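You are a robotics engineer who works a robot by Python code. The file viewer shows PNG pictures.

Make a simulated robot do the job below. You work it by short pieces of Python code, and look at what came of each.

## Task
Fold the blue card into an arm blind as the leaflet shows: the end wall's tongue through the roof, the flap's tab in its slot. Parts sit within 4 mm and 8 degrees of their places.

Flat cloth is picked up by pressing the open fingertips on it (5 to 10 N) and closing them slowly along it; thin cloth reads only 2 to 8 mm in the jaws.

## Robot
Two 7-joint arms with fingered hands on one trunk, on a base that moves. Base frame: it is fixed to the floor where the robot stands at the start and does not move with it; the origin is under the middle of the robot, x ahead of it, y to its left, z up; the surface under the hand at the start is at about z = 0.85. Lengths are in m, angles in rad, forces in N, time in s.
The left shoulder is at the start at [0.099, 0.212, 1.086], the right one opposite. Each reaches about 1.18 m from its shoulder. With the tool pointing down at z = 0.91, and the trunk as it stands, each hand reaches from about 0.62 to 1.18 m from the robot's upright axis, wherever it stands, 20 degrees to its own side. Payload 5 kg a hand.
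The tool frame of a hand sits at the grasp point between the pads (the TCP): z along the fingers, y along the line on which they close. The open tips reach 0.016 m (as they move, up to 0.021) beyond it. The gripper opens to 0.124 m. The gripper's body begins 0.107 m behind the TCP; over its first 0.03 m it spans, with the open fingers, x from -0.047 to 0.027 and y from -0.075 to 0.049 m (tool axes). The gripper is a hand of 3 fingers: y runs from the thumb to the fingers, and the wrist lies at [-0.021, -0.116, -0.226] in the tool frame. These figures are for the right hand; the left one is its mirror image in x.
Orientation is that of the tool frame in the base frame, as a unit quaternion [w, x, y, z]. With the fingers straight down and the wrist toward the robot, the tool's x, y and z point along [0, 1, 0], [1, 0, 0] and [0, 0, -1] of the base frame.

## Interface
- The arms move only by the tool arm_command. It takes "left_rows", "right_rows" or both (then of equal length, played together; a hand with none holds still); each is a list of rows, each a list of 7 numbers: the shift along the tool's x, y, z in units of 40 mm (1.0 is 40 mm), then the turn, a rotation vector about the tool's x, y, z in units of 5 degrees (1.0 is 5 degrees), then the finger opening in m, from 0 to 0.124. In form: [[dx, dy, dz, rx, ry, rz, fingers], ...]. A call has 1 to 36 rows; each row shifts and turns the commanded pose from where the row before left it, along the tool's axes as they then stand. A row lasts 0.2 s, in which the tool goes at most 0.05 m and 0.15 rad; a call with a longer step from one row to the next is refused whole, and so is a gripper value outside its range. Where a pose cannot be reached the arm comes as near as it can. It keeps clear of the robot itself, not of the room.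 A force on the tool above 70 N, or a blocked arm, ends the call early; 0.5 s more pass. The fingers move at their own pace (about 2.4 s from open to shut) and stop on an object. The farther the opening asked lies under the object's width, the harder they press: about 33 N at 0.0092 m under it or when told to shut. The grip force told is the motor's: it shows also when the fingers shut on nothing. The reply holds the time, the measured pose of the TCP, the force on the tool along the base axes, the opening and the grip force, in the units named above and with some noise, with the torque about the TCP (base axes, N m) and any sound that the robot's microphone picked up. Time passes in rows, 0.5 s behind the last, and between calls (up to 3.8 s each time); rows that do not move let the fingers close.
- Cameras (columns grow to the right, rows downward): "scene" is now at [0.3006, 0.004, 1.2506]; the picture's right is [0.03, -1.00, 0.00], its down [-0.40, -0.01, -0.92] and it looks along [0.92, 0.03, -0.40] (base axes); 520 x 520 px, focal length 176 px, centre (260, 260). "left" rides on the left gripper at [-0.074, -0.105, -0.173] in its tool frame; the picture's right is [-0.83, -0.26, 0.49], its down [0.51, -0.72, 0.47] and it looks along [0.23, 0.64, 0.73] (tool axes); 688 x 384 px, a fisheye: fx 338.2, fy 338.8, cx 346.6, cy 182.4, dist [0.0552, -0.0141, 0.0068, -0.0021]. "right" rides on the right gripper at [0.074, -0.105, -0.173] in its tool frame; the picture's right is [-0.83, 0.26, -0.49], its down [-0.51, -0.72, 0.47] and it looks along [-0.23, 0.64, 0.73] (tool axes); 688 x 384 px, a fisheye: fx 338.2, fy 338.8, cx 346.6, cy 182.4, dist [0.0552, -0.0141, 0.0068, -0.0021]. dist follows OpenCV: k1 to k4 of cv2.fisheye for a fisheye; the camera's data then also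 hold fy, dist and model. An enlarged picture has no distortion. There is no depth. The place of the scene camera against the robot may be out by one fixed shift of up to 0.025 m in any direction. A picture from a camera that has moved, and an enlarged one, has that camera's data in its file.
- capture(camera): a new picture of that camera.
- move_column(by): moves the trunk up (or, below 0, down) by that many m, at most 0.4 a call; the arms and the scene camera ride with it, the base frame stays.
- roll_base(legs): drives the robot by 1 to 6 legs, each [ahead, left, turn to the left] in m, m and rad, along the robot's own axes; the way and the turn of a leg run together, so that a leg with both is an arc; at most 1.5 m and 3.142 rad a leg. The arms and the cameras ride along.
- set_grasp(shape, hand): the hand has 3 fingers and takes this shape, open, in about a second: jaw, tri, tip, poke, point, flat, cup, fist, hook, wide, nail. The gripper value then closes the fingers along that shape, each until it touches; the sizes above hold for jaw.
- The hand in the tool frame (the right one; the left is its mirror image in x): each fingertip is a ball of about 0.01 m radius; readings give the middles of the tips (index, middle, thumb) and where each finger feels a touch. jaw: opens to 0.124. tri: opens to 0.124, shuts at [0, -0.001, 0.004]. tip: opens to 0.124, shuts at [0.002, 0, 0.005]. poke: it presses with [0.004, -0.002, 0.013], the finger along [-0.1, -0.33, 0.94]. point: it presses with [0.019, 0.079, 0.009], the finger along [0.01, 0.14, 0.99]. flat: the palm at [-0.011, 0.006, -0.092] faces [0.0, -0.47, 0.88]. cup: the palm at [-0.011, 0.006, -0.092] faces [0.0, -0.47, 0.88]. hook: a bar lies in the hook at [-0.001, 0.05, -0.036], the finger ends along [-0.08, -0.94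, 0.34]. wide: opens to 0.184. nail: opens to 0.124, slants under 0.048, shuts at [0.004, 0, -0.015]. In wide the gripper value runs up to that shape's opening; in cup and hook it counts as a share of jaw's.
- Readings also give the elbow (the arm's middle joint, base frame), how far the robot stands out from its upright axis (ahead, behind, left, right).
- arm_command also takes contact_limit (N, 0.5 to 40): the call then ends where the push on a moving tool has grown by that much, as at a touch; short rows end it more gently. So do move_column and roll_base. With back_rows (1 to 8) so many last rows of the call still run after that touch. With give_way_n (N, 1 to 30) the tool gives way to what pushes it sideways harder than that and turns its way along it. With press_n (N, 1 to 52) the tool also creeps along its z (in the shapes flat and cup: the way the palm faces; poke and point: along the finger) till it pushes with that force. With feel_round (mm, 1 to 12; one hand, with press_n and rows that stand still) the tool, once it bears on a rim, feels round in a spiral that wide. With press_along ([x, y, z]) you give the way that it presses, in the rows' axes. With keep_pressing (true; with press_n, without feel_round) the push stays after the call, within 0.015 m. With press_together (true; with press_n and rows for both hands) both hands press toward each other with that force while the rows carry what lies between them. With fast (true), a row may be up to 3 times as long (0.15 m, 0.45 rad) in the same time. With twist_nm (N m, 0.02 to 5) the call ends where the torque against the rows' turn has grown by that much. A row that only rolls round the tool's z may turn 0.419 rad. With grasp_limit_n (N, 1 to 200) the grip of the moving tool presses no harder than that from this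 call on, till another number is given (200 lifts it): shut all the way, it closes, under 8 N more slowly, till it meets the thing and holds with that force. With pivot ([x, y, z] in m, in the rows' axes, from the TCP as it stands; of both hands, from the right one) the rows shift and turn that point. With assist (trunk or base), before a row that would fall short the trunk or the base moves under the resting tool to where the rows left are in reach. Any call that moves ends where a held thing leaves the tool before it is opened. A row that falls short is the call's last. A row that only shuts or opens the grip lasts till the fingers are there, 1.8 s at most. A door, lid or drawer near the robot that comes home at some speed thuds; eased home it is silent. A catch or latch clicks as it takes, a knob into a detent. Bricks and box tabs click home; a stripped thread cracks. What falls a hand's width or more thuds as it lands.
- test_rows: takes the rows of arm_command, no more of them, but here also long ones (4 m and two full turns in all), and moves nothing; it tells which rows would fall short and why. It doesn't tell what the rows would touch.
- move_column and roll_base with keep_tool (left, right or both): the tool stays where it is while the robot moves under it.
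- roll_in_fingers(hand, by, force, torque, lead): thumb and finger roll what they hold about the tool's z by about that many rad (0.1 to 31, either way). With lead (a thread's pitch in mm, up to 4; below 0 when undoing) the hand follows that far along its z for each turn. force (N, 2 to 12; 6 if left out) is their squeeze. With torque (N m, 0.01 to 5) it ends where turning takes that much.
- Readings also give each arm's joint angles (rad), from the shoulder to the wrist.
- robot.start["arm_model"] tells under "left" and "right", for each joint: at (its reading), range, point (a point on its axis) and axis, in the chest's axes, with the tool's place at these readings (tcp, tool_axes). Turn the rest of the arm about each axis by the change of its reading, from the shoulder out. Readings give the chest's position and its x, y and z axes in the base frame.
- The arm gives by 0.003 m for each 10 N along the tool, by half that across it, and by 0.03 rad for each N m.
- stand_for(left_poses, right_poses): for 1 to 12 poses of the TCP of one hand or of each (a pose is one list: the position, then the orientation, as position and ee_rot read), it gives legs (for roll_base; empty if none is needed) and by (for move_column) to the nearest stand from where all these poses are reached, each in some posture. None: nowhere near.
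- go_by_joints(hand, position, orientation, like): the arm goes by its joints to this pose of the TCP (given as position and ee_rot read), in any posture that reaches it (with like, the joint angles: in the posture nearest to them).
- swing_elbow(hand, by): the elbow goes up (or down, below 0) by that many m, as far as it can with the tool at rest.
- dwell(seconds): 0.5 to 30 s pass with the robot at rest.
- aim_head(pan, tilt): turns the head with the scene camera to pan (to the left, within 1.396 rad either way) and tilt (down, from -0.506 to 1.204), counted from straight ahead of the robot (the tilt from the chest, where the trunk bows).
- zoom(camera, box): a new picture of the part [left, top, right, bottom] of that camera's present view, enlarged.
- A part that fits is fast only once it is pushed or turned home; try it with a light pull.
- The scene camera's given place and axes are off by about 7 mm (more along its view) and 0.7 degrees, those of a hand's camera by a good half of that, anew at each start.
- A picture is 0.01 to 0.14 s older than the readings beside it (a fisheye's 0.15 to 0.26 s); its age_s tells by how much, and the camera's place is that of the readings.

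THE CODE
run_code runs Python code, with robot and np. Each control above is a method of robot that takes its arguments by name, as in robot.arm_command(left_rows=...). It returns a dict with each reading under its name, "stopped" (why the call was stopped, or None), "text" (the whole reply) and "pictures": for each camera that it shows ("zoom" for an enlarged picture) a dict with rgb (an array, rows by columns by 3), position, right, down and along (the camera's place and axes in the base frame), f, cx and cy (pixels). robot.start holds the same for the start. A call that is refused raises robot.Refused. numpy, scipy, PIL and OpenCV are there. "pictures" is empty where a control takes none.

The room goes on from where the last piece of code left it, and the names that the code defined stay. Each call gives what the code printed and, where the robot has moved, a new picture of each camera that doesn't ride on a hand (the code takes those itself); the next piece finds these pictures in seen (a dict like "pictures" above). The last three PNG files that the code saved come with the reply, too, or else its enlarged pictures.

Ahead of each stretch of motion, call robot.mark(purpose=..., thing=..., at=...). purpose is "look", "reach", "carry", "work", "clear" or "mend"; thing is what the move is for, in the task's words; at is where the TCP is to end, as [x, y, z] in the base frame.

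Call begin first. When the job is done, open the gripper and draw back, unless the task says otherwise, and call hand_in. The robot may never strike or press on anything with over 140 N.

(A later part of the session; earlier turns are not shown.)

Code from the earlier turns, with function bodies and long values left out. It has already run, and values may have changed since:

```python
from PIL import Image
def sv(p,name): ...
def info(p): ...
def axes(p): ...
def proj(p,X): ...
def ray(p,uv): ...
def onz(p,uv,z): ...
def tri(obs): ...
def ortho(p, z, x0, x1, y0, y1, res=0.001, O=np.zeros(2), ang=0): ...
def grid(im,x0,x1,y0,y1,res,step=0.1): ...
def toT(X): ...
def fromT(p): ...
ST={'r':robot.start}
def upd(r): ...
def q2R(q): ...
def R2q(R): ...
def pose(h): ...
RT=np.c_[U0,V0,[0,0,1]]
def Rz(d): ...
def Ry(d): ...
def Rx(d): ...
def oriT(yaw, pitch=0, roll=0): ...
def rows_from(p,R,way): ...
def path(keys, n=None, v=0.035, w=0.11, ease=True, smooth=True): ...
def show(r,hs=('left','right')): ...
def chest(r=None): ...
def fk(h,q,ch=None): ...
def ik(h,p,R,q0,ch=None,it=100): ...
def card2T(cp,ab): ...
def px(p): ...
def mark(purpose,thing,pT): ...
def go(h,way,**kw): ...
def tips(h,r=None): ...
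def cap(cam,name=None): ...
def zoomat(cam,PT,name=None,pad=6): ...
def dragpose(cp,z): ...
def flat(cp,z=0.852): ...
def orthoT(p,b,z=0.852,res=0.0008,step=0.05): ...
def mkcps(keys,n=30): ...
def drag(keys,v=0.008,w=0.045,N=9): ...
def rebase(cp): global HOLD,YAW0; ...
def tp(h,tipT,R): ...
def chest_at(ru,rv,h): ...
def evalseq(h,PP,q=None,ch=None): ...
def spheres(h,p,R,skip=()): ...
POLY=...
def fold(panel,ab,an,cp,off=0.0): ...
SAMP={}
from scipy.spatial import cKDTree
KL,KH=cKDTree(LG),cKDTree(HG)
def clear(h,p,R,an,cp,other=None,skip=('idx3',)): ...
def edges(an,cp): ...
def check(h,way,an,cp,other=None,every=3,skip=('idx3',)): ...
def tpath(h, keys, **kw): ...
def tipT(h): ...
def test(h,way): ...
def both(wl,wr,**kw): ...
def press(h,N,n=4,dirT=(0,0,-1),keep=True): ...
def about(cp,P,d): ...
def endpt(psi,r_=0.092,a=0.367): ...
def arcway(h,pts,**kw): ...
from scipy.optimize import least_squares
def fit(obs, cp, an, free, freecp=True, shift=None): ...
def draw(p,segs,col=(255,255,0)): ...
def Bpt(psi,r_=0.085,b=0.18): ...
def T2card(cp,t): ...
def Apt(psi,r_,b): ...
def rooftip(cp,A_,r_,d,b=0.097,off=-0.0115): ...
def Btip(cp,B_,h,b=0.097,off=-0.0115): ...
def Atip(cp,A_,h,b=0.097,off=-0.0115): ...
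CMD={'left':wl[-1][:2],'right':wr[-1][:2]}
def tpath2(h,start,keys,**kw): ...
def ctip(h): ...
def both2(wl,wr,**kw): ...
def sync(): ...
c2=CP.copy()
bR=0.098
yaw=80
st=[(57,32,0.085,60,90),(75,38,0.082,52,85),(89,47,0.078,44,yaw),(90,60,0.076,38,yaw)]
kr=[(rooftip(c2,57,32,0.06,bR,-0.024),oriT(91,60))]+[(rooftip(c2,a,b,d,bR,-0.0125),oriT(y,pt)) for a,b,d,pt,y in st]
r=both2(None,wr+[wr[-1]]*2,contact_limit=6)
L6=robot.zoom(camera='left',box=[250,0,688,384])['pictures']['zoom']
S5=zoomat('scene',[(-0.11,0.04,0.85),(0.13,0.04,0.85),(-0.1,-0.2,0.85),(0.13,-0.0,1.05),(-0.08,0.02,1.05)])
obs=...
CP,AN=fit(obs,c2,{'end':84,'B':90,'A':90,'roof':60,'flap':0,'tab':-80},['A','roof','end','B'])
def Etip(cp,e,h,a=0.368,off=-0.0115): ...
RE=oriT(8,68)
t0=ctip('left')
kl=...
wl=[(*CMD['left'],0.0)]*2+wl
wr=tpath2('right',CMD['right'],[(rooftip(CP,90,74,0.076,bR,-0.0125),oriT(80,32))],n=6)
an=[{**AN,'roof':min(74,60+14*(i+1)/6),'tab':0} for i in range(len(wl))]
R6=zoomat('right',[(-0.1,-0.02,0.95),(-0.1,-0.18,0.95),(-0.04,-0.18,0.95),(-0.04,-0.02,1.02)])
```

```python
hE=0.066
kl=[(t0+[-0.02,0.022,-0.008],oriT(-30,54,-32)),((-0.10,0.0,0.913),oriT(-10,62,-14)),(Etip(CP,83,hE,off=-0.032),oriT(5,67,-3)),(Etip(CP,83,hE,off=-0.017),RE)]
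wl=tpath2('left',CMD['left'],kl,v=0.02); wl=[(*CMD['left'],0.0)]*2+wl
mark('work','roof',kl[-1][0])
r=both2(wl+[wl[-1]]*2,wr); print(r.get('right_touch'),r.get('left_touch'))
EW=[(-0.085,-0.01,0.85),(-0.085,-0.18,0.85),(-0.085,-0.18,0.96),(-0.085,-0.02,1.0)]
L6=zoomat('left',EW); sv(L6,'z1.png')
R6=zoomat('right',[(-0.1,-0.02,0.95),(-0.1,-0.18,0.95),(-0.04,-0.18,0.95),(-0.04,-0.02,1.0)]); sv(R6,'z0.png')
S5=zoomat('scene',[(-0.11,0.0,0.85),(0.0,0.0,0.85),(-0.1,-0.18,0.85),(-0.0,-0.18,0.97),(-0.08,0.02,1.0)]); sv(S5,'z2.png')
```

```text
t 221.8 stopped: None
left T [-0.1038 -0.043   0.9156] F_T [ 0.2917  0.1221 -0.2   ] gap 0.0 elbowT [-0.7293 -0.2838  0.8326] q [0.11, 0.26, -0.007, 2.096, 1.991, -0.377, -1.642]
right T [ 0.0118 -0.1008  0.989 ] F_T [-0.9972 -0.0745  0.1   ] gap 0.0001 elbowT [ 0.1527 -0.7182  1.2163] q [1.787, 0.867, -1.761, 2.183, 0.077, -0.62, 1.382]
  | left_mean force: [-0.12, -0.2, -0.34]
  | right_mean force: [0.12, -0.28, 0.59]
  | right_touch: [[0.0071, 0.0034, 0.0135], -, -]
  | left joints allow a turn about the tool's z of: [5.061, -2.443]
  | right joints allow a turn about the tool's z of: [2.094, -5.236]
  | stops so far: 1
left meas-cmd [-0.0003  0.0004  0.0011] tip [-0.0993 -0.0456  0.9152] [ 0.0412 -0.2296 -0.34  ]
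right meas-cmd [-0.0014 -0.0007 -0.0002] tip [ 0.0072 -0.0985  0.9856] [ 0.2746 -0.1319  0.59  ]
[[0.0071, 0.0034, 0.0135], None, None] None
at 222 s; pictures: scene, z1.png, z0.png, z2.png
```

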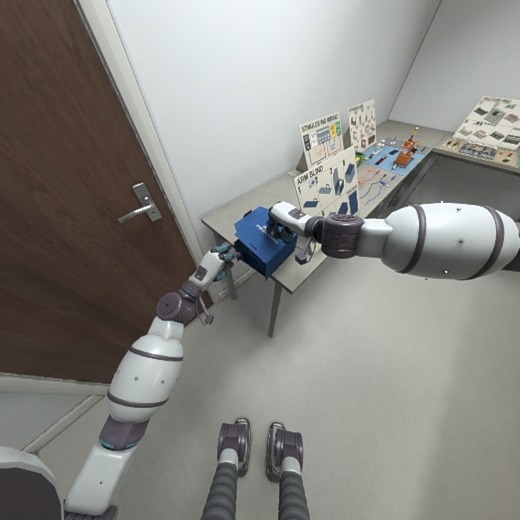

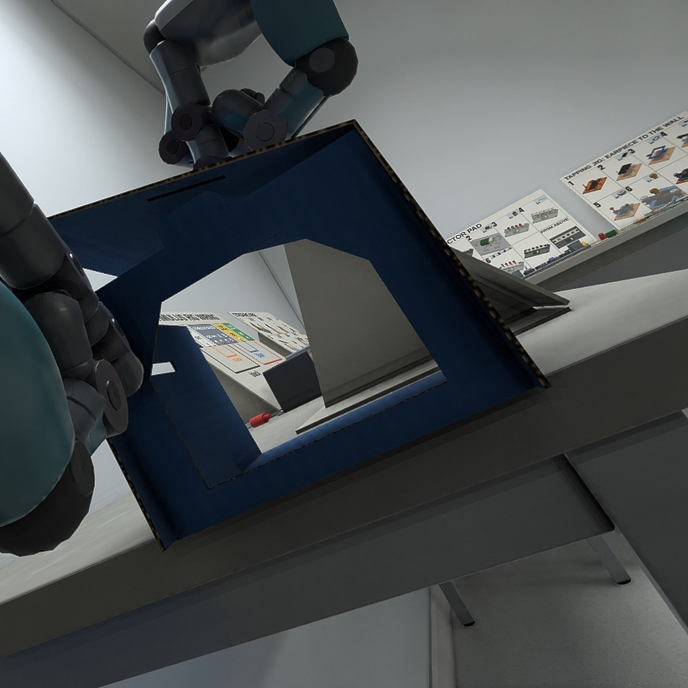

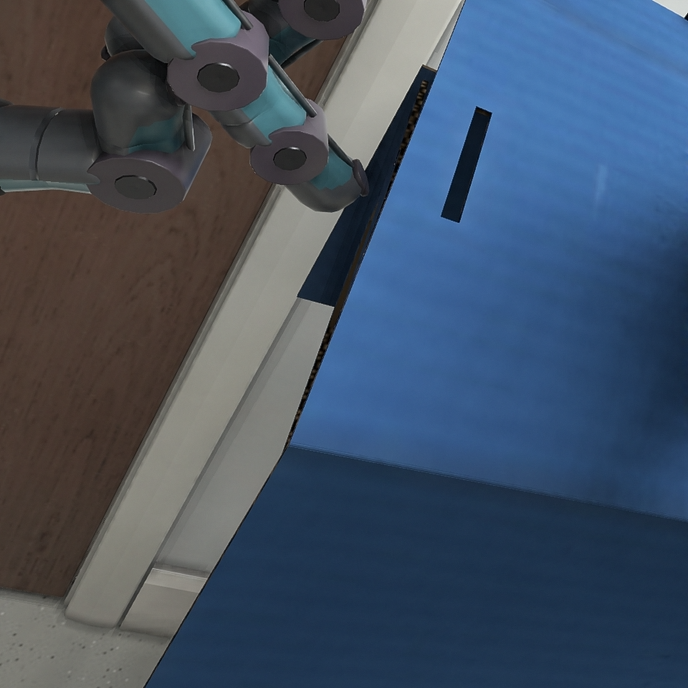

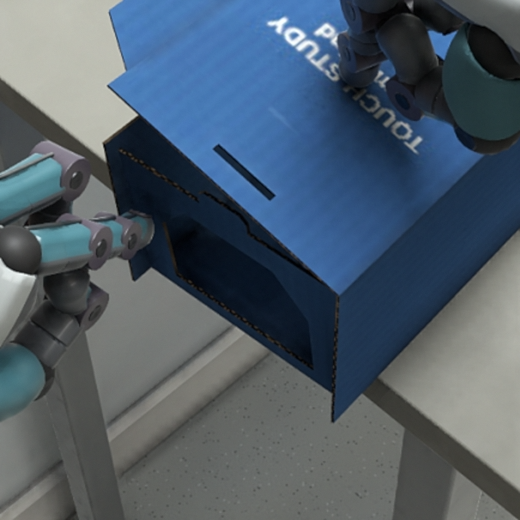

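```python
bdir=np.r_[Rz(CP[2])[:2,:2]@[0,-1],0]   # into the box
t0=ctip('left')
wl=tpath2('left',CMD['left'],[(t0+bdir*0.011+[0,0,0.001],RE)],n=5,ease=False)
mark('work','end wall',t0+bdir*0.011)
r=both2(wl+[wl[-1]],None); print(r.get('right_touch'),r.get('left_touch'))
def enh(p,name,g=0.55):
    a=np.asarray(p['rgb']).astype(float)/255; Image.fromarray((a**g*255).astype(np.uint8)).save(name)
L6=zoomat('left',[(-0.085,-0.03,0.93),(-0.085,-0.18,0.93),(-0.085,-0.18,0.96),(-0.085,-0.03,0.99)]); enh(L6,'z1.png')
R6=zoomat('right',[(-0.1,-0.02,0.95),(-0.1,-0.14,0.95),(-0.05,-0.14,0.96),(-0.05,-0.02,1.0)]); enh(R6,'z0.png')
S5=zoomat('scene',[(-0.1,-0.01,0.92),(-0.04,0.0,0.95),(-0.1,-0.18,0.92),(-0.04,-0.18,0.97),(-0.08,0.0,1.0)]); enh(S5,'z2.png')
```

```text
t 223.1 stopped: None
left T [-0.0932 -0.0423  0.9173] F_T [ 1.128  -1.1392 -0.1   ] gap 0.0 elbowT [-0.723  -0.2751  0.8322] q [0.133, 0.272, -0.03, 2.086, 1.988, -0.354, -1.635]
right T [ 0.012  -0.1006  0.989 ] F_T [ 1.4768 -0.1705  0.3   ] gap 0.0001 elbowT [ 0.1527 -0.7182  1.2163] q [1.789, 0.867, -1.761, 2.183, 0.077, -0.62, 1.382]
  | left_touch: [[-0.0089, 0.0055, 0.0156], -, -]
  | right_touch: [[0.0086, 0.0061, 0.0145], -, -]
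  | left joints allow a turn about the tool's z of: [5.061, -2.443]
  | stops so far: 1
left meas-cmd [-0.0007  0.0006  0.0018] tip [-0.0888 -0.0449  0.9169] 
right meas-cmd [-0.0012 -0.0005 -0.0002] tip [ 0.0086 -0.0972  0.9864] 
[[0.0086, 0.0061, 0.0145], None, None] [[-0.0089, 0.0055, 0.0156], None, None]
at 223 s; pictures: scene, z1.png, z0.png, z2.png
```

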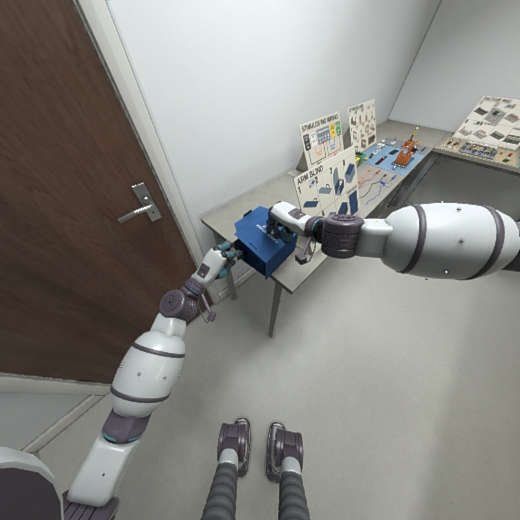

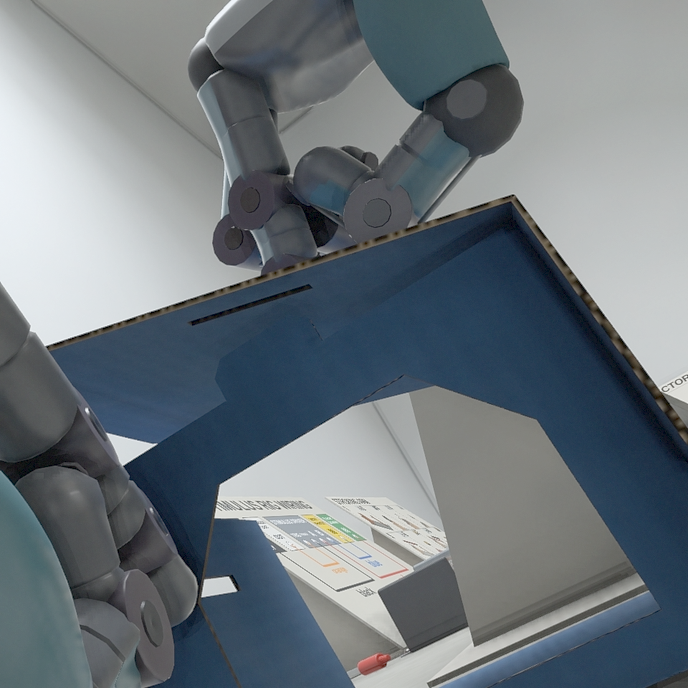

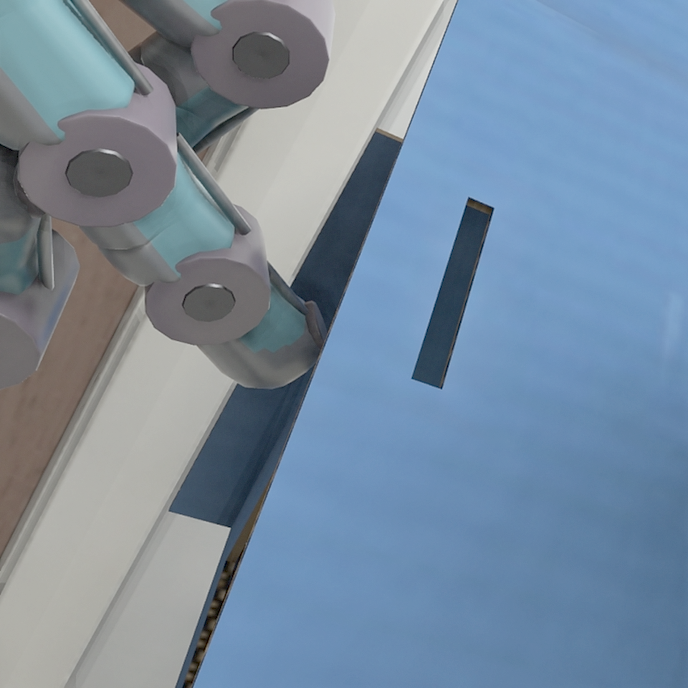

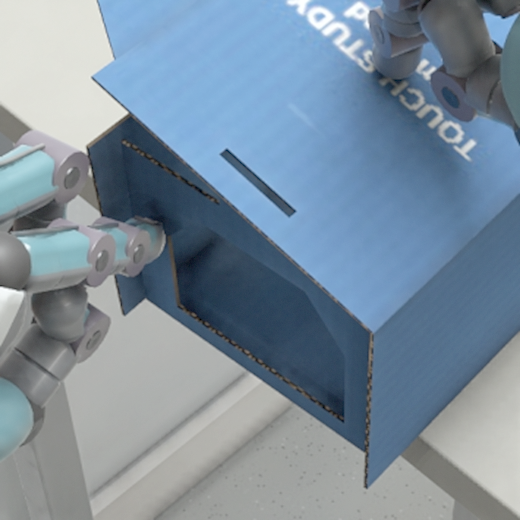

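```python
def fit2(obs,cp,an,free,cams,quiet=False):
    # the first camera is the reference; the others get a shift of their own
    n=len(free)
    def un(x):
        c=x[:3]*[0.01,0.01,1]+np.array(cp); a=dict(an); a.update({k:x[3+i] for i,k in enumerate(free)}); return c,a,x[3+n:].reshape(-1,3)*0.01
    def res(x):
        c,a,s=un(x); out=[]
        for p,uv,pn,ab,off in obs:
            X=fromT(fold(pn,ab,a,c,off))[0]
            for j,q in enumerate(cams):
                if p is q: X=X+s[j]
            o,d=ray(p,uv); e=(X-o)-d*((X-o)@d); out+=list(e*1000)
        w=np.array([300]+[30]*(len(cams)-1))[:,None]
        return np.r_[out,(s*w).ravel()]
    x0=np.r_[0,0,0,[an.get(k,0) for k in free],np.zeros(3*len(cams))].astype(float)
    s=least_squares(res,x0,loss='soft_l1'); c,a,sh=un(s.x)
    print('cp',c,{k:round(float(v),1) for k,v in a.items()})
    if not quiet: print('shift',sh.round(4).tolist(),'res mm',np.round(np.linalg.norm(s.fun[:3*len(obs)].reshape(-1,3),axis=1),1))
    return c,a
obs=[(S5,(88,146),'B',(0.4865,0.193),0),(S5,(125,314),'B',(0.384,0.193),0),(S5,(123,141),'end',(0.383,0.281),0),(S5,(218,203),'end',(0.33,0.281),0),(S5,(179,305),'end',(0.362,0.19),0),(S5,(344,420),'end',(0.268,0.19),0),(S5,(372,333),'A',(0.1425,0.193),0),(S5,(367,487),'A',(0.245,0.193),0),(S5,(92,78),'roof',(0,0.193),0),(S5,(219,154),'roof',(0.0555,0.1805),-0.001),(S5,(297,211),'roof',(0.0903,0.1763),-0.001),
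(R6,(377,130),'B',(0.4865,0.193),0),(R6,(169,511),'B',(0.384,0.193),0),(R6,(230,526),'end',(0.383,0.179),-0.001),(R6,(469,198),'roof',(0.0555,0.1805),-0.001),(R6,(494,208),'roof',(0.0555,0.1763),-0.001),(R6,(442,389),'roof',(0.0903,0.1763),-0.001),(R6,(412,379),'roof',(0.0903,0.1805),-0.001),(R6,(225,560),'end',(0.301,0.281),-0.001),
(L6,(513,199),'A',(0.1425,0.193),0),(L6,(189,322),'roof',(0.0555,0.1805),0.001),(L6,(311,285),'roof',(0.0903,0.1805),0.001),(L6,(219,485),'end',(0.3425,0.2625),-0.001),(L6,(410,375),'end',(0.288,0.2625),-0.001),(L6,(537,418),'end',(0.268,0.239),-0.001),(L6,(659,610),'end',(0.268,0.19),-0.001),(L6,(227,402),'end',(0.33,0.281),-0.001),(L6,(200,597),'end',(0.362,0.239),-0.001)]
CP,AN=fit2(obs,CP,{**AN,'end':88,'roof':74},['A','roof','end','B'],[R6,L6,S5])
print(T2card(CP,toT(tips('left'))[0]),T2card(CP,toT(tips('right'))[0]))
```

```text
cp [ 0.011  -0.0944 93.5686] {'end': 88.5, 'B': 86.2, 'A': 90.6, 'roof': 71.8, 'flap': 0.0, 'tab': -80.0}
shift [[-0.0001, -0.0, 0.0031], [0.0053, 0.0028, 0.0003], [0.005, -0.0008, 0.0143]] res mm [ 0.4  0.2  0.4  0.9  0.6  0.3  0.5  0.5  0.7  0.7  0.6  0.5  0.3  1.4  0.2  0.3  0.2  0.2 20.8  0.7  0.4  0.3  0.4  1.7  1.1  0.7  0.2  0.4]
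[0.3701 0.193 ] [0.3118 0.0991]
at 223 s; pictures: none, as the robot has not moved
```

```python
t0=ctip('left')
wl=tpath2('left',CMD['left'],[(t0+bdir*0.0013,RE)],n=1,ease=False)
tr=ctip('right'); tgt=rooftip(CP,90.5,89.5,0.073,0.098,-0.0105); print(tr,tgt)
mid=(tr+tgt)/2+[0,0.001,0.0005]
wr=tpath2('right',CMD['right'],[(mid,oriT(80,30)),(tgt,oriT(80,28))],n=10,ease=False)
mark('work','roof',tgt)
r=both2(wl,wr,contact_limit=2.5); print(r.get('right_touch'),r.get('left_touch'))
L6=zoomat('left',[(-0.085,-0.03,0.93),(-0.085,-0.18,0.93),(-0.085,-0.18,0.96),(-0.085,-0.03,0.99)]); enh(L6,'z1.png')
R6=zoomat('right',[(-0.1,-0.02,0.95),(-0.1,-0.14,0.95),(-0.05,-0.14,0.96),(-0.05,-0.02,0.98)]); enh(R6,'z0.png')
S5=zoomat('scene',[(-0.1,-0.01,0.92),(-0.04,0.0,0.95),(-0.1,-0.18,0.92),(-0.04,-0.18,0.97),(-0.08,0.0,1.0)]); enh(S5,'z2.png')
```

```text
[ 0.0098 -0.0963  0.9865] [ 0.0092 -0.0901  0.964 ]
t 224.8 stopped: stopped in row 6 (right hand): the force on the tool changed by as much as was asked; the commanded pose now lies on the row's line, as far along as the tool got
left T [-0.092  -0.0421  0.9179] F_T [-0.2259 -0.1974  0.7   ] gap 0.0 elbowT [-0.7224 -0.2751  0.8307] q [0.134, 0.272, -0.031, 2.086, 1.986, -0.353, -1.634]
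right T [ 0.0113 -0.0972  0.9811] F_T [ 0.0182 -0.7808  0.9   ] gap 0.0001 elbowT [ 0.156  -0.712   1.2178] q [1.801, 0.848, -1.777, 2.168, 0.12, -0.625, 1.361]
  | right_touch: [[0.006, 0.0009, 0.0136], -, -]
  | left joints allow a turn about the tool's z of: [5.061, -2.443]
  | right joints allow a turn about the tool's z of: [2.094, -5.411]
  | stops so far: 1
  | stopped in row 6 (right hand): the force on the tool changed by as much as was asked; the commanded pose now lies on the row's line, as far along as the tool got
left meas-cmd [-0.0008  0.0007  0.0024] tip [-0.0872 -0.0469  0.9172] 
right meas-cmd [-0.0014 -0.0035  0.0142] tip [ 0.0064 -0.0933  0.9778] 
[[0.006, 0.0009, 0.0136], None, None] None
at 225 s; pictures: scene, z1.png, z0.png, z2.png
```

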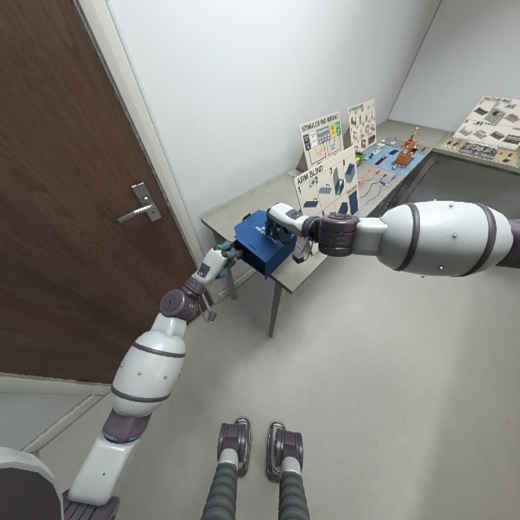

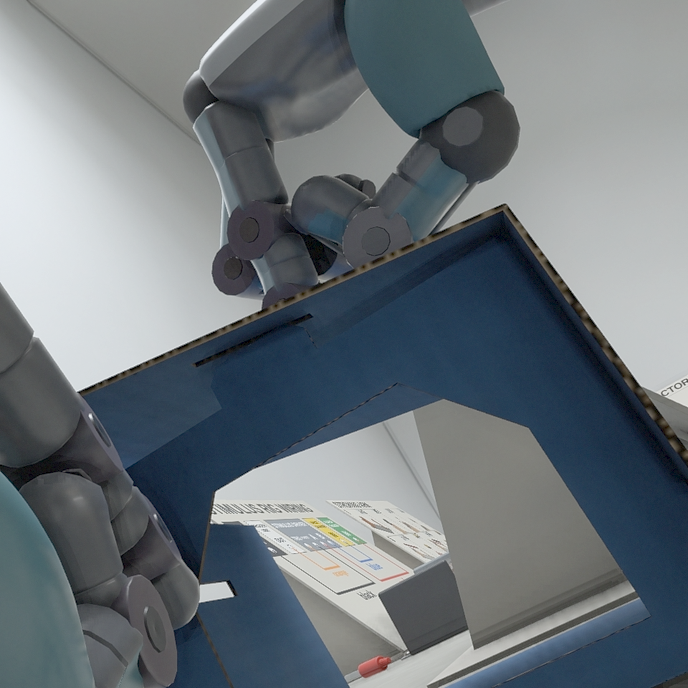

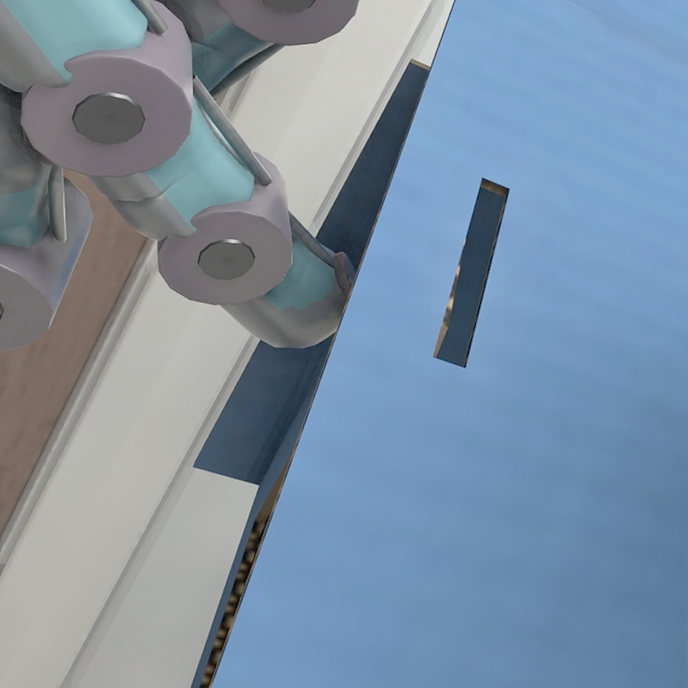

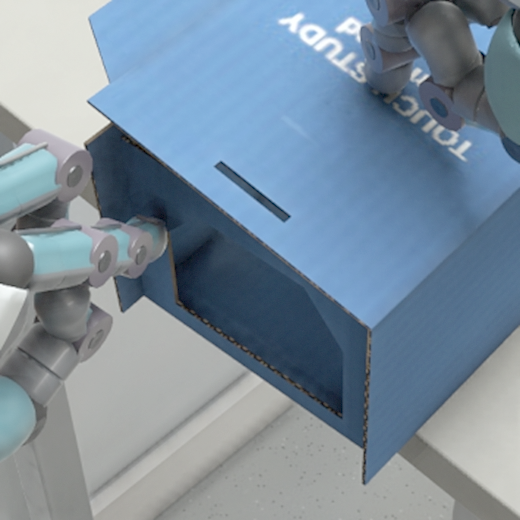

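```python
CMD['right']=pose('right')
t0=ctip('left')
wl=tpath2('left',CMD['left'],[(t0+bdir*0.0016,RE)],n=2,ease=False)
r=both2(wl+[wl[-1]],None); print(r.get('right_touch'),r.get('left_touch'))
SL=[(-0.085,-0.07,0.96),(-0.085,-0.125,0.96),(-0.055,-0.125,0.96),(-0.055,-0.07,0.97)]
R6=zoomat('right',SL); enh(R6,'z0.png')
L6=zoomat('left',[(-0.08,-0.06,0.94),(-0.08,-0.13,0.94),(-0.08,-0.13,0.97),(-0.08,-0.06,0.98)]); enh(L6,'z1.png',0.45)
```

```text
t 225.7 stopped: None
left T [-0.091  -0.0426  0.9175] F_T [ 0.2164  0.0563 -1.2   ] gap 0.0 elbowT [-0.7252 -0.2706  0.8286] q [0.138, 0.272, -0.035, 2.084, 1.984, -0.351, -1.632]
right T [ 0.0113 -0.0972  0.9811] F_T [0.3488 0.9687 1.1   ] gap 0.0001 elbowT [ 0.156  -0.712   1.2178] q [1.801, 0.846, -1.777, 2.166, 0.12, -0.625, 1.361]
  | right_touch: [[0.0043, -0.0023, 0.0127], -, -]
  | left joints allow a turn about the tool's z of: [5.061, -2.443]
  | stops so far: 1
left meas-cmd [-0.0014  0.0002  0.002 ] tip [-0.0861 -0.0473  0.9168] 
right meas-cmd [-0.0001  0.0001  0.    ] tip [ 0.0064 -0.0932  0.9778] 
[[0.0043, -0.0023, 0.0127], None, None] None
at 226 s; pictures: scene, z0.png, z1.png
```

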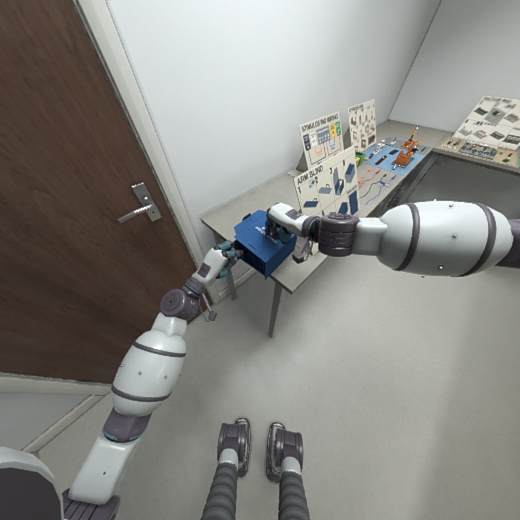

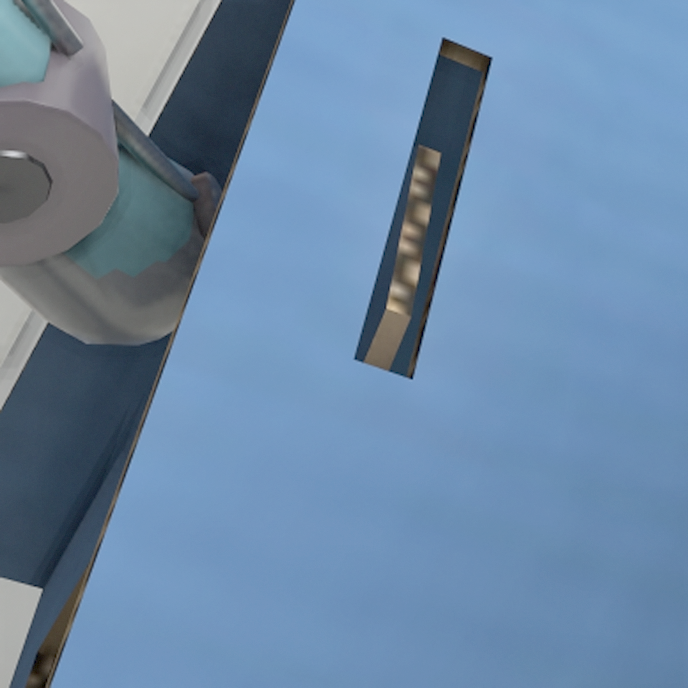

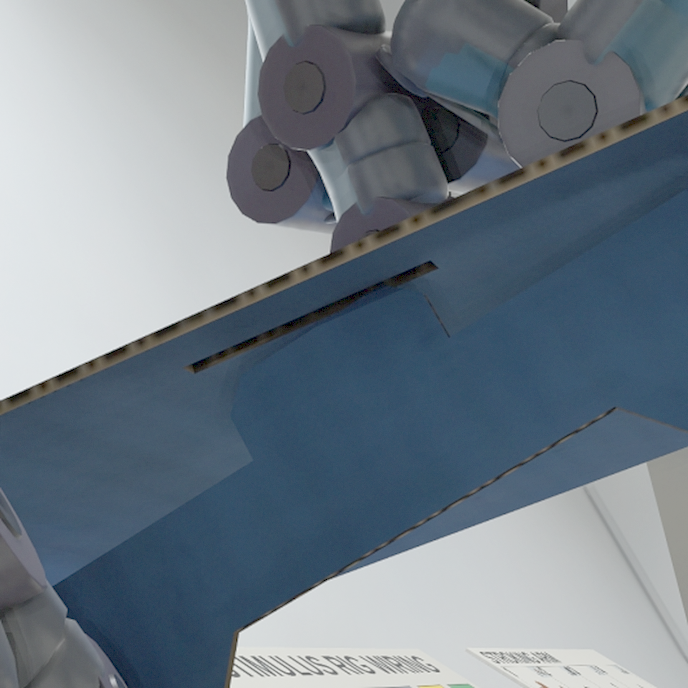

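```python
tr=ctip('right'); print(tr)
tgt=tr+[0,0.0015,-0.0165]
wr=tpath2('right',CMD['right'],[(tgt,oriT(80,28))],n=10,ease=False)
mark('work','roof',tgt)
r=both2(None,wr,contact_limit=3); print(r.get('right_touch'),r.get('left_touch'))
R6=zoomat('right',[(-0.1,-0.0,0.95),(-0.1,-0.14,0.95),(-0.05,-0.14,0.96),(-0.05,0.02,0.96)]); enh(R6,'z0.png')
L6=zoomat('left',[(-0.085,-0.03,0.93),(-0.085,-0.18,0.93),(-0.085,-0.18,0.96),(-0.085,-0.03,0.97)]); enh(L6,'z1.png')
S5=zoomat('scene',[(-0.1,-0.01,0.92),(0.1,0.03,0.96),(-0.1,-0.18,0.88),(0.0,-0.18,0.97),(-0.08,0.02,0.97)]); enh(S5,'z2.png',0.7)
```

```text
[ 0.0078 -0.0935  0.9783]
t 228.4 stopped: stopped in row 10 (right hand): the force on the tool changed by as much as was asked; the commanded pose now lies on the row's line, as far along as the tool got
left T [-0.0911 -0.0426  0.9175] F_T [-0.3298 -0.6865  0.1   ] gap 0.0 elbowT [-0.7252 -0.2706  0.8286] q [0.138, 0.272, -0.035, 2.084, 1.984, -0.351, -1.634]
right T [ 0.0122 -0.095   0.9686] F_T [ 0.6207 -0.2545  1.5   ] gap 0.0001 elbowT [ 0.1542 -0.7014  1.2226] q [1.808, 0.829, -1.794, 2.15, 0.157, -0.634, 1.335]
  | right_touch: [[0.0039, -0.001, 0.0114], -, -]
  | right joints allow a turn about the tool's z of: [2.094, -5.411]
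  | stops so far: 1
  | stopped in row 10 (right hand): the force on the tool changed by as much as was asked; the commanded pose now lies on the row's line, as far along as the tool got
left meas-cmd [-0.0014  0.0001  0.002 ] tip [-0.0862 -0.0474  0.9168] 
right meas-cmd [0.0009 0.0006 0.0039] tip [ 0.0086 -0.089   0.966 ] 
[[0.0039, -0.001, 0.0114], None, None] None
at 228 s; pictures: scene, z0.png, z1.png, z2.png
```

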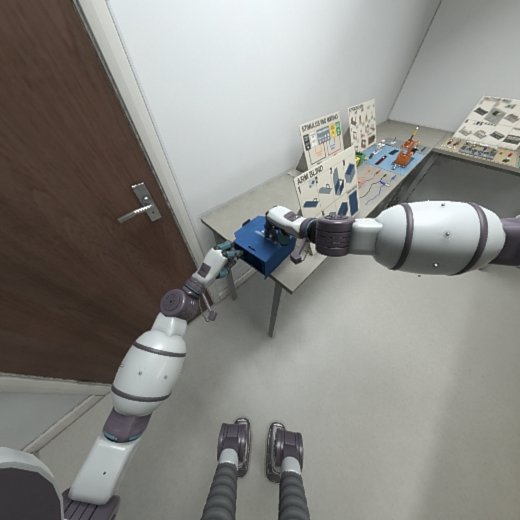

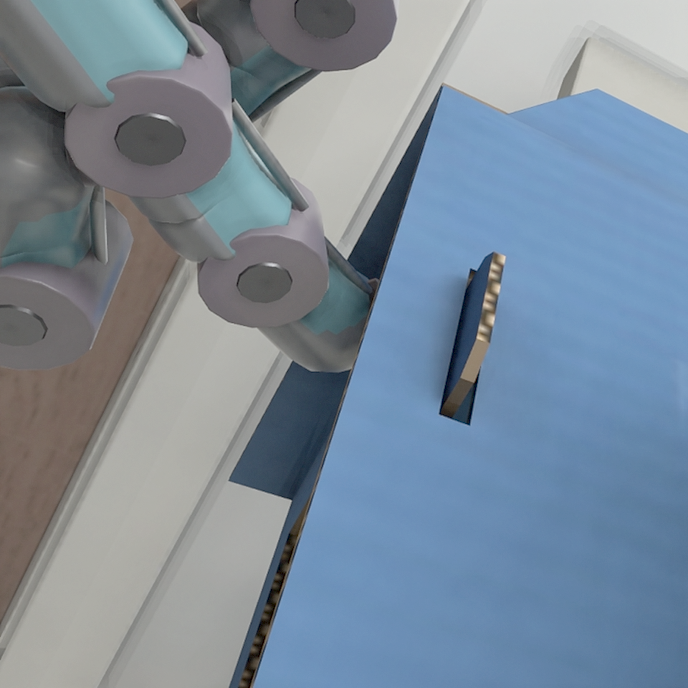

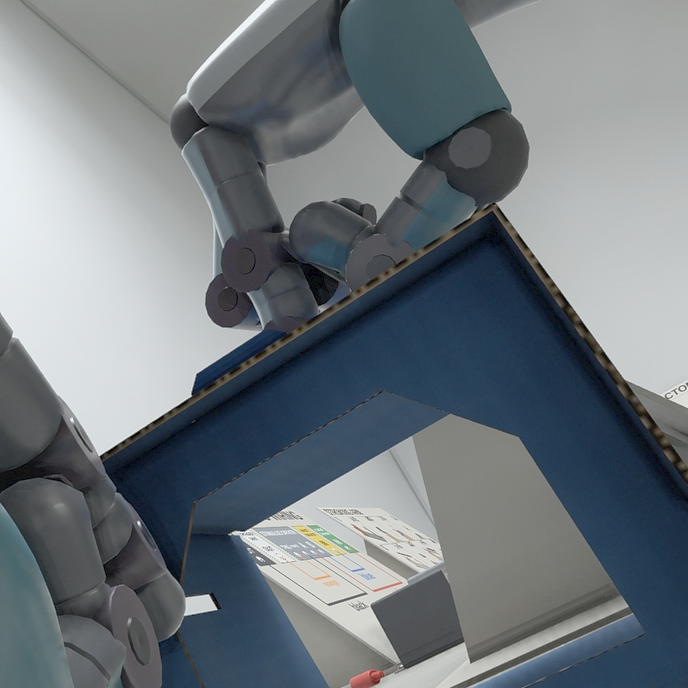

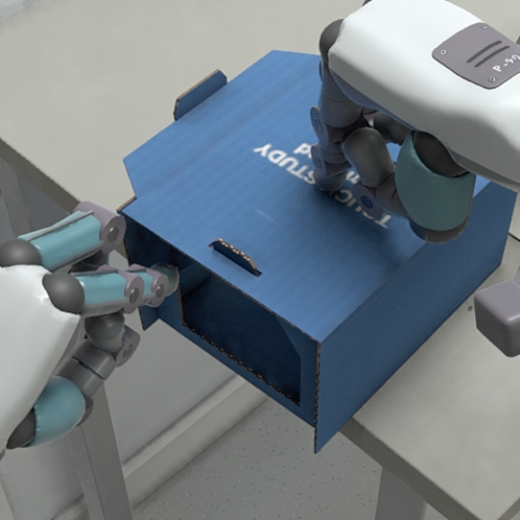

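```python
r=press('right',4,n=5); print(toT(tips('right'))[0],r['right_fingertips'][0])
R6=zoomat('right',[(-0.1,0.03,0.95),(-0.1,-0.17,0.95),(0.05,-0.17,0.96),(0.03,0.03,0.97)]); enh(R6,'z0.png',0.7)
S5=zoomat('scene',[(-0.1,-0.01,0.85),(0.12,0.03,0.96),(-0.1,-0.18,0.85),(0.12,-0.18,0.97),(-0.08,0.03,0.97)]); enh(S5,'z2.png',0.7)
```

```text
t 229.5 stopped: None
right T [ 0.0116 -0.0968  0.968 ] F_T [-0.0753 -0.0658  3.1   ] gap 0.0001 elbowT [ 0.1512 -0.7026  1.2192] q [1.806, 0.831, -1.794, 2.15, 0.154, -0.634, 1.335]
  | left_mean force: [0.13, 0.18, -0.07]
  | right_mean force: [-0.53, -0.47, 2.86]
  | right_touch: [[0.0049, 0.0002, 0.0108], -, -]
  | right joints allow a turn about the tool's z of: [2.094, -5.411]
  | stops so far: 1
[ 0.0084 -0.0915  0.9651] [0.004, 0.0028, 0.0047]
at 230 s; pictures: scene, z0.png, z2.png
```

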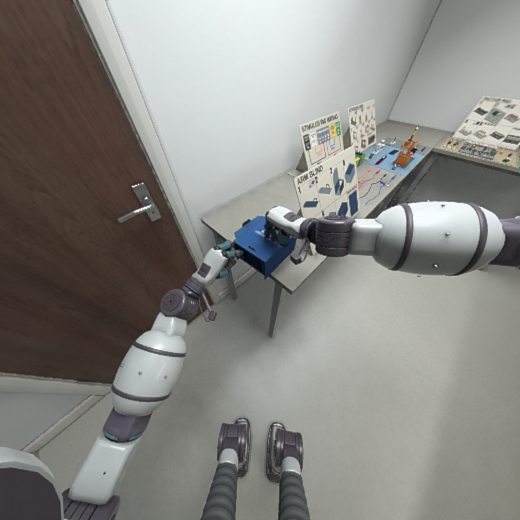

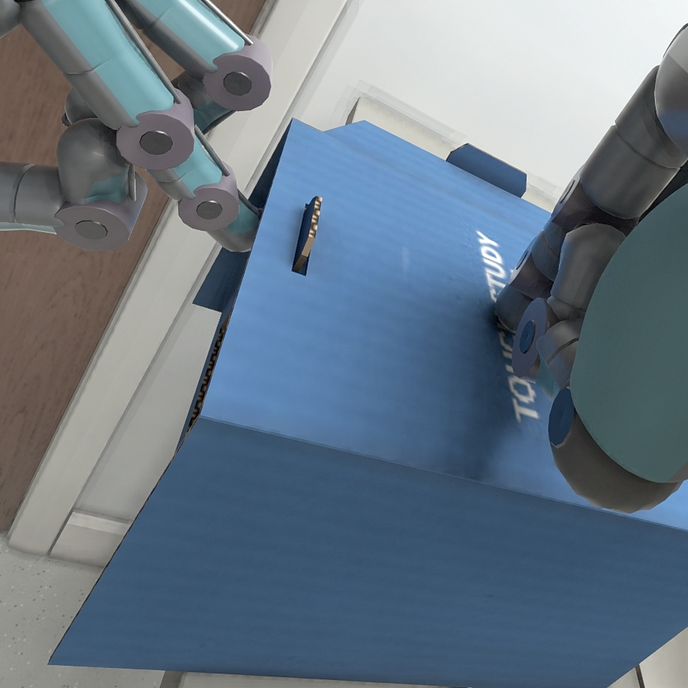

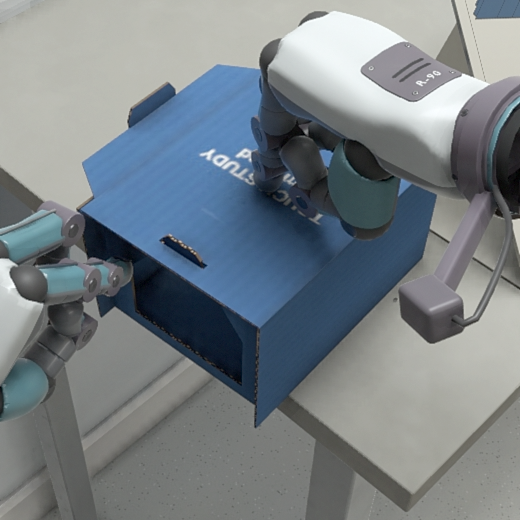

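```python
obs=[(R6,(292,119),'roof',(0,0.193),-0.001),(R6,(200,417),'roof',(0.1425,0.193),-0.001),(R6,(49,664),'A',(0.245,0.193),-0.001),(R6,(193,303),'B',(0.384,0.193),0.001),(R6,(366,121),'flap',(-0.0295,0.163),-0.001),(R6,(325,131),'roof',(0,0.18),-0.001),(R6,(446,161),'tab',(-0.0295,0.119),-0.001),(R6,(524,197),'tab',(-0.0295,0.074),-0.001),(R6,(468,144),'tab',(-0.043,0.115),-0.001),(R6,(526,174),'tab',(-0.043,0.078),-0.001),(R6,(292,271),'roof',(0.0903,0.1805),-0.001),(R6,(307,276),'roof',(0.0903,0.1763),-0.001),
(S5,(79,207),'roof',(0,0.193),-0.001),(S5,(258,328),'roof',(0.1425,0.193),-0.001),(S5,(255,428),'A',(0.245,0.193),0),(S5,(101,316),'B',(0.384,0.193),0),(S5,(82,161),'flap',(-0.0295,0.163),-0.001),(S5,(219,65),'flap',(-0.0295,0.03),-0.001),(S5,(423,258),'A',(0.245,0),-0.001),(S5,(130,127),'tab',(-0.0295,0.119),-0.001),(S5,(131,109),'tab',(-0.043,0.115),0),(S5,(168,83),'tab',(-0.043,0.078),0)]
CP,AN=fit2(obs,CP,{**AN,'end':90,'roof':89,'flap':0,'tab':-70},['A','roof','flap','tab'],[R6,S5])
NAIL=np.array([0,0.33,0.94])
def ttip(f,t,d=0.009,off=-0.0115,b=0.0965): return fold('tab',(-0.0295-d,b),{**AN,'flap':f,'tab':t},CP,off)[0]
def ftip(f,d=0.02,off=-0.0115,b=0.0965): return fold('flap',(-d,b),{**AN,'flap':f},CP,off)[0]
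states=[(0,-68,0.012),(6,0,0.01),(15,60,0.01),(18,100,0.01),(15,130,0.01)]
def mincl(t,RR,an):
    C,rr,nm=spheres('left',*tp('left',t,RR)); nm=np.array(nm)
    m=~((nm=='idx3')&(np.linalg.norm(C-t,axis=1)<0.008))
    d=TREE.query(C)[0]-rr; i=np.where(m,d,9).argmin()
    o=min((KH.query(C)[0]-rr).min(),(0.305-C[:,1]-rr).min(),(np.linalg.norm(C[:,None]-CR[None],axis=2)-rr[:,None]-rR[None]).min(),(np.where(C[:,0]>-0.07,C[:,2]-0.85-rr,9)).min())
    m2=nm!='idx3'
    return d[i],d[m2].min(),o
CR,rR,_=spheres('right',*pose('right'))
res={}
import itertools
cands=list(itertools.product([-20,-35,-50,-65],[45,58,70,82],[0,-20,-40,-60,-80]))
for f,t,d in states+[(55,95,None),(88,95,None)]:
    an={**AN,'flap':f,'tab':t}; TREE=cKDTree(np.concatenate([fold(k,SAMP[k],an,CP) for k in POLY]))
    tt=ttip(f,t,d) if d else ftip(f); nrm=(ttip(f,t,d,0) if d else ftip(f,off=0))-tt; nrm/=np.linalg.norm(nrm)
    for o in cands:
        RR=oriT(*o); a,b,c=mincl(tt,RR,an); res.setdefault(o,[]).append((a*1000,b*1000,c*1000,np.degrees(np.arccos((RT.T@RR@NAIL)@nrm))))
sc_=lambda v: min(min(x[0]*4+4 for x in v),min(x[1] for x in v),min(x[2] for x in v)/2.5,min(x[3]-32 for x in v))
for o in sorted(res,key=lambda o:-sc_(res[o]))[:6]: print(o,round(sc_(res[o]),1),np.round(np.array(res[o])).T.tolist())
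```

```text
cp [ 0.0134 -0.0885 93.1455] {'end': 90.0, 'B': 86.2, 'A': 90.2, 'roof': 89.3, 'flap': 0.7, 'tab': -83.2}
shift [[-0.0, 0.0, 0.0018], [0.0025, -0.0015, 0.0137]] res mm [1.2 0.8 0.2 0.6 0.6 0.1 0.8 2.  0.4 1.2 0.3 0.3 1.  0.3 0.8 0.5 0.5 1.5 0.4 1.3 0.5 1.1]
(-65, 82, -40) 3.8 [[0.0, 11.0, 14.0, 7.0, 2.0, 15.0, 11.0], [7.0, 20.0, 24.0, 15.0, 8.0, 24.0, 19.0], [31.0, 14.0, 12.0, 21.0, 28.0, 34.0, 34.0], [144.0, 92.0, 41.0, 39.0, 55.0, 53.0, 36.0]]
(-65, 45, -80) 3.5 [[1.0, 11.0, 12.0, 5.0, -0.0, 13.0, 9.0], [10.0, 21.0, 21.0, 11.0, 4.0, 24.0, 14.0], [77.0, 66.0, 54.0, 59.0, 65.0, 75.0, 72.0], [106.0, 48.0, 47.0, 79.0, 101.0, 37.0, 56.0]]
(-50, 82, -40) 2.7 [[0.0, 11.0, 14.0, 7.0, 2.0, 13.0, 11.0], [3.0, 19.0, 23.0, 14.0, 7.0, 13.0, 18.0], [69.0, 61.0, 39.0, 30.0, 31.0, 44.0, 34.0], [130.0, 93.0, 54.0, 51.0, 62.0, 63.0, 50.0]]
(-50, 82, -20) 1.8 [[2.0, 12.0, 12.0, 5.0, -1.0, 14.0, 9.0], [6.0, 19.0, 21.0, 12.0, 5.0, 16.0, 16.0], [52.0, 35.0, 31.0, 22.0, 22.0, 35.0, 25.0], [137.0, 96.0, 50.0, 45.0, 56.0, 62.0, 45.0]]
(-50, 70, -40) 1.6 [[2.0, 12.0, 13.0, 5.0, -1.0, 14.0, 9.0], [5.0, 21.0, 22.0, 12.0, 5.0, 15.0, 16.0], [42.0, 31.0, 44.0, 43.0, 44.0, 57.0, 47.0], [125.0, 82.0, 50.0, 58.0, 72.0, 55.0, 49.0]]
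(-50, 58, -60) 0.6 [[2.0, 12.0, 13.0, 6.0, 0.0, 13.0, 9.0], [8.0, 18.0, 15.0, 8.0, 1.0, 13.0, 11.0], [67.0, 50.0, 48.0, 57.0, 63.0, 70.0, 72.0], [112.0, 66.0, 52.0, 72.0, 89.0, 50.0, 57.0]]
at 230 s; pictures: none, as the robot has not moved
```

```python
RT1=oriT(-50,52,-62); RT2=oriT(-55,74,-52)
CMD['left']=pose('left'); t0=ctip('left')
hook=ttip(0,-83,0.013,-0.0155); print(hook)
kl=[(t0+[-0.03,0.003,0.002],oriT(4,66,-4)),((-0.125,0.0,0.96),oriT(-14,60,-24)),((-0.06,0.012,0.995),oriT(-38,54,-48)),(hook+[0,0,0.02],RT1),(hook,RT1)]
wl=tpath2('left',CMD['left'],kl,v=0.025,w=0.11); print(len(wl))
check('left',wl,AN,CP,other=pose('right'),every=1,skip=())
arc=[(ttip(0,-60,0.012),RT1),(ttip(2,-35,0.011),oriT(-51,56,-60)),(ttip(5,-5,0.010),oriT(-52,62,-57)),(ttip(10,30,0.010),oriT(-54,68,-54)),(ttip(14,60,0.010),RT2),(ttip(17,95,0.01),RT2),(ttip(15,130,0.01),RT2)]
w2=tpath2('left',wl[-1][:2],arc,v=0.006,w=0.08)
test('left',wl+w2[:36-len(wl)])
q=ST['r']['left_joint angles']
for i,(pp,RR,_) in enumerate(wl+w2):
    q,e,pts=ik('left',pp,RR,q)
    if i%4==0: print(i,round(e,3),np.round(q,2),np.round(toT(pts[3]),2),np.round(toT(pts[5]),2))
```

```text
[0.0085 0.0002 0.9698]
14
0 [-0.099 -0.047  0.918] {'B': (17, 'idx3'), 'roof': (22, 'idx2'), 'flap': (37, 'idx3'), 'end': (14, 'idx3')}
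1 [-0.116 -0.044  0.919] {'B': (24, 'idx3'), 'roof': (32, 'idx3'), 'end': (31, 'idx3')}
2 [-0.124 -0.031  0.927] {'B': (25, 'idx3'), 'roof': (32, 'idx3'), 'flap': (44, 'idx3'), 'end': (38, 'idx3')}
3 [-0.128 -0.016  0.94 ] {'B': (28, 'idx3'), 'roof': (30, 'idx3'), 'flap': (42, 'idx3'), 'end': (43, 'idx3')}
4 [-0.127 -0.004  0.954] {'B': (30, 'idx3'), 'roof': (32, 'idx3'), 'flap': (43, 'idx3')}
5 [-0.121  0.003  0.965] {'B': (30, 'idx3'), 'roof': (31, 'idx3'), 'flap': (41, 'idx3')}
6 [-0.107  0.007  0.977] {'B': (30, 'idx3'), 'roof': (31, 'idx3'), 'flap': (37, 'idx3'), 'end': (43, 'idx3')}
7 [-0.089  0.01   0.988] {'B': (36, 'idx3'), 'roof': (37, 'idx3'), 'flap': (32, 'idx3'), 'end': (44, 'idx3')}
8 [-0.069  0.012  0.994] {'B': (41, 'idx3'), 'roof': (42, 'idx3'), 'flap': (31, 'idx3')}
9 [-0.048  0.011  0.995] {'B': (41, 'idx3'), 'roof': (41, 'idx3'), 'flap': (30, 'idx3'), 'tab': (34, 'idx3')}
10 [-0.018  0.006  0.994] {'B': (36, 'idx3'), 'roof': (36, 'idx3'), 'flap': (29, 'idx3'), 'tab': (17, 'idx3')}
11 [0.005 0.001 0.991] {'B': (31, 'idx3'), 'roof': (30, 'idx3'), 'flap': (26, 'idx3'), 'tab': (16, 'idx3')}
12 [0.009 0.    0.983] {'B': (22, 'idx3'), 'roof': (23, 'idx3'), 'flap': (18, 'idx3'), 'tab': (10, 'idx3'), 'end': (43, 'th1')}
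13 [0.009 0.    0.97 ] {'B': (11, 'idx3'), 'roof': (12, 'idx3'), 'flap': (4, 'idx3'), 'tab': (1, 'idx3'), 'end': (34, 'th1')}
['every row is in reach', 'left fingertips at the last pose, as now bent (base frame): [[0.666, 0.148, 0.932], [0.68, 0.209, 0.932], [0.665, 0.2, 0.946]]']
0 0.0 [ 0.11  0.3  -0.02  2.1   2.   -0.35 -1.6 ] [-0.74 -0.27  0.84] [-0.36 -0.05  0.9 ]
4 0.0 [ 0.18  0.75 -0.1   2.12  2.1  -0.21 -1.06] [-0.81 -0.09  0.93] [-0.38  0.03  0.96]
8 0.0 [ 0.81  1.13 -0.72  2.01  2.22 -0.15 -0.53] [-0.75  0.08  1.09] [-0.31  0.1   1.05]
12 0.0 [ 1.33  1.04 -1.23  1.84  2.11 -0.23 -0.12] [-0.65  0.13  1.13] [-0.21  0.12  1.06]
16 0.0 [ 1.2   1.01 -1.08  1.78  2.21 -0.31 -0.28] [-0.65  0.12  1.1 ] [-0.21  0.13  1.04]
20 0.0 [ 0.91  0.81 -0.68  1.58  2.5  -0.62 -0.74] [-0.63  0.06  1.  ] [-0.2   0.18  0.97]
24 0.0 [ 0.84  0.69 -0.58  1.46  2.6  -0.79 -0.89] [-0.61  0.02  0.95] [-0.2   0.18  0.91]
at 230 s; pictures: scene
```

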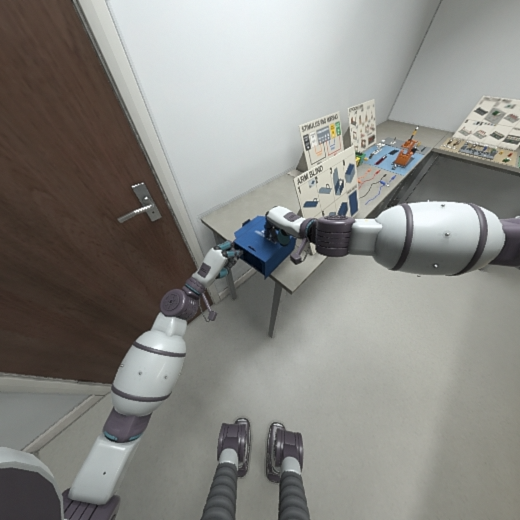

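```python
mark('reach','tab',hook)
r=both2(wl+[wl[-1]],None); print(r.get('left_touch'),r.get('right_touch'))
FL=[(-0.06,-0.03,0.915),(-0.06,0.04,0.915),(0.04,0.04,0.985),(-0.06,-0.03,0.97),(0.04,-0.03,0.985)]
L6=zoomat('left',FL); enh(L6,'z1.png',0.7)
Image.fromarray(draw(L6,edges(AN,CP))).save('z0.png')
FS=[(-0.08,-0.04,0.92),(0.08,0.05,0.96),(-0.08,0.05,0.93),(0.08,-0.04,0.99)]
S5=zoomat('scene',FS); enh(S5,'z2.png',0.7)
```

```text
t 232.9 stopped: None
left T [0.0074 0.0066 0.9682] F_T [ 0.0009  1.063  -0.2   ] gap 0.0 elbowT [-0.6472  0.1044  1.0792] q [1.112, 0.976, -0.96, 1.82, 1.887, -0.344, -0.005]
right T [ 0.0121 -0.0969  0.9678] F_T [-0.2917 -0.1221  3.8   ] gap 0.0001 elbowT [ 0.156  -0.7033  1.2213] q [1.801, 0.831, -1.794, 2.149, 0.152, -0.63, 1.335]
  | right_touch: [[0.0035, -0.0002, 0.0111], -, -]
  | left joints allow a turn about the tool's z of: [2.967, 0.0]
  | stops so far: 1
left meas-cmd [ 0.0023  0.0008 -0.0002] tip [0.0102 0.0005 0.9698] 
right meas-cmd [ 0.0007 -0.0012  0.0031] tip [ 0.0096 -0.0898  0.9654] 
None [[0.0035, -0.0002, 0.0111], None, None]
at 233 s; pictures: scene, z1.png, z0.png, z2.png
```

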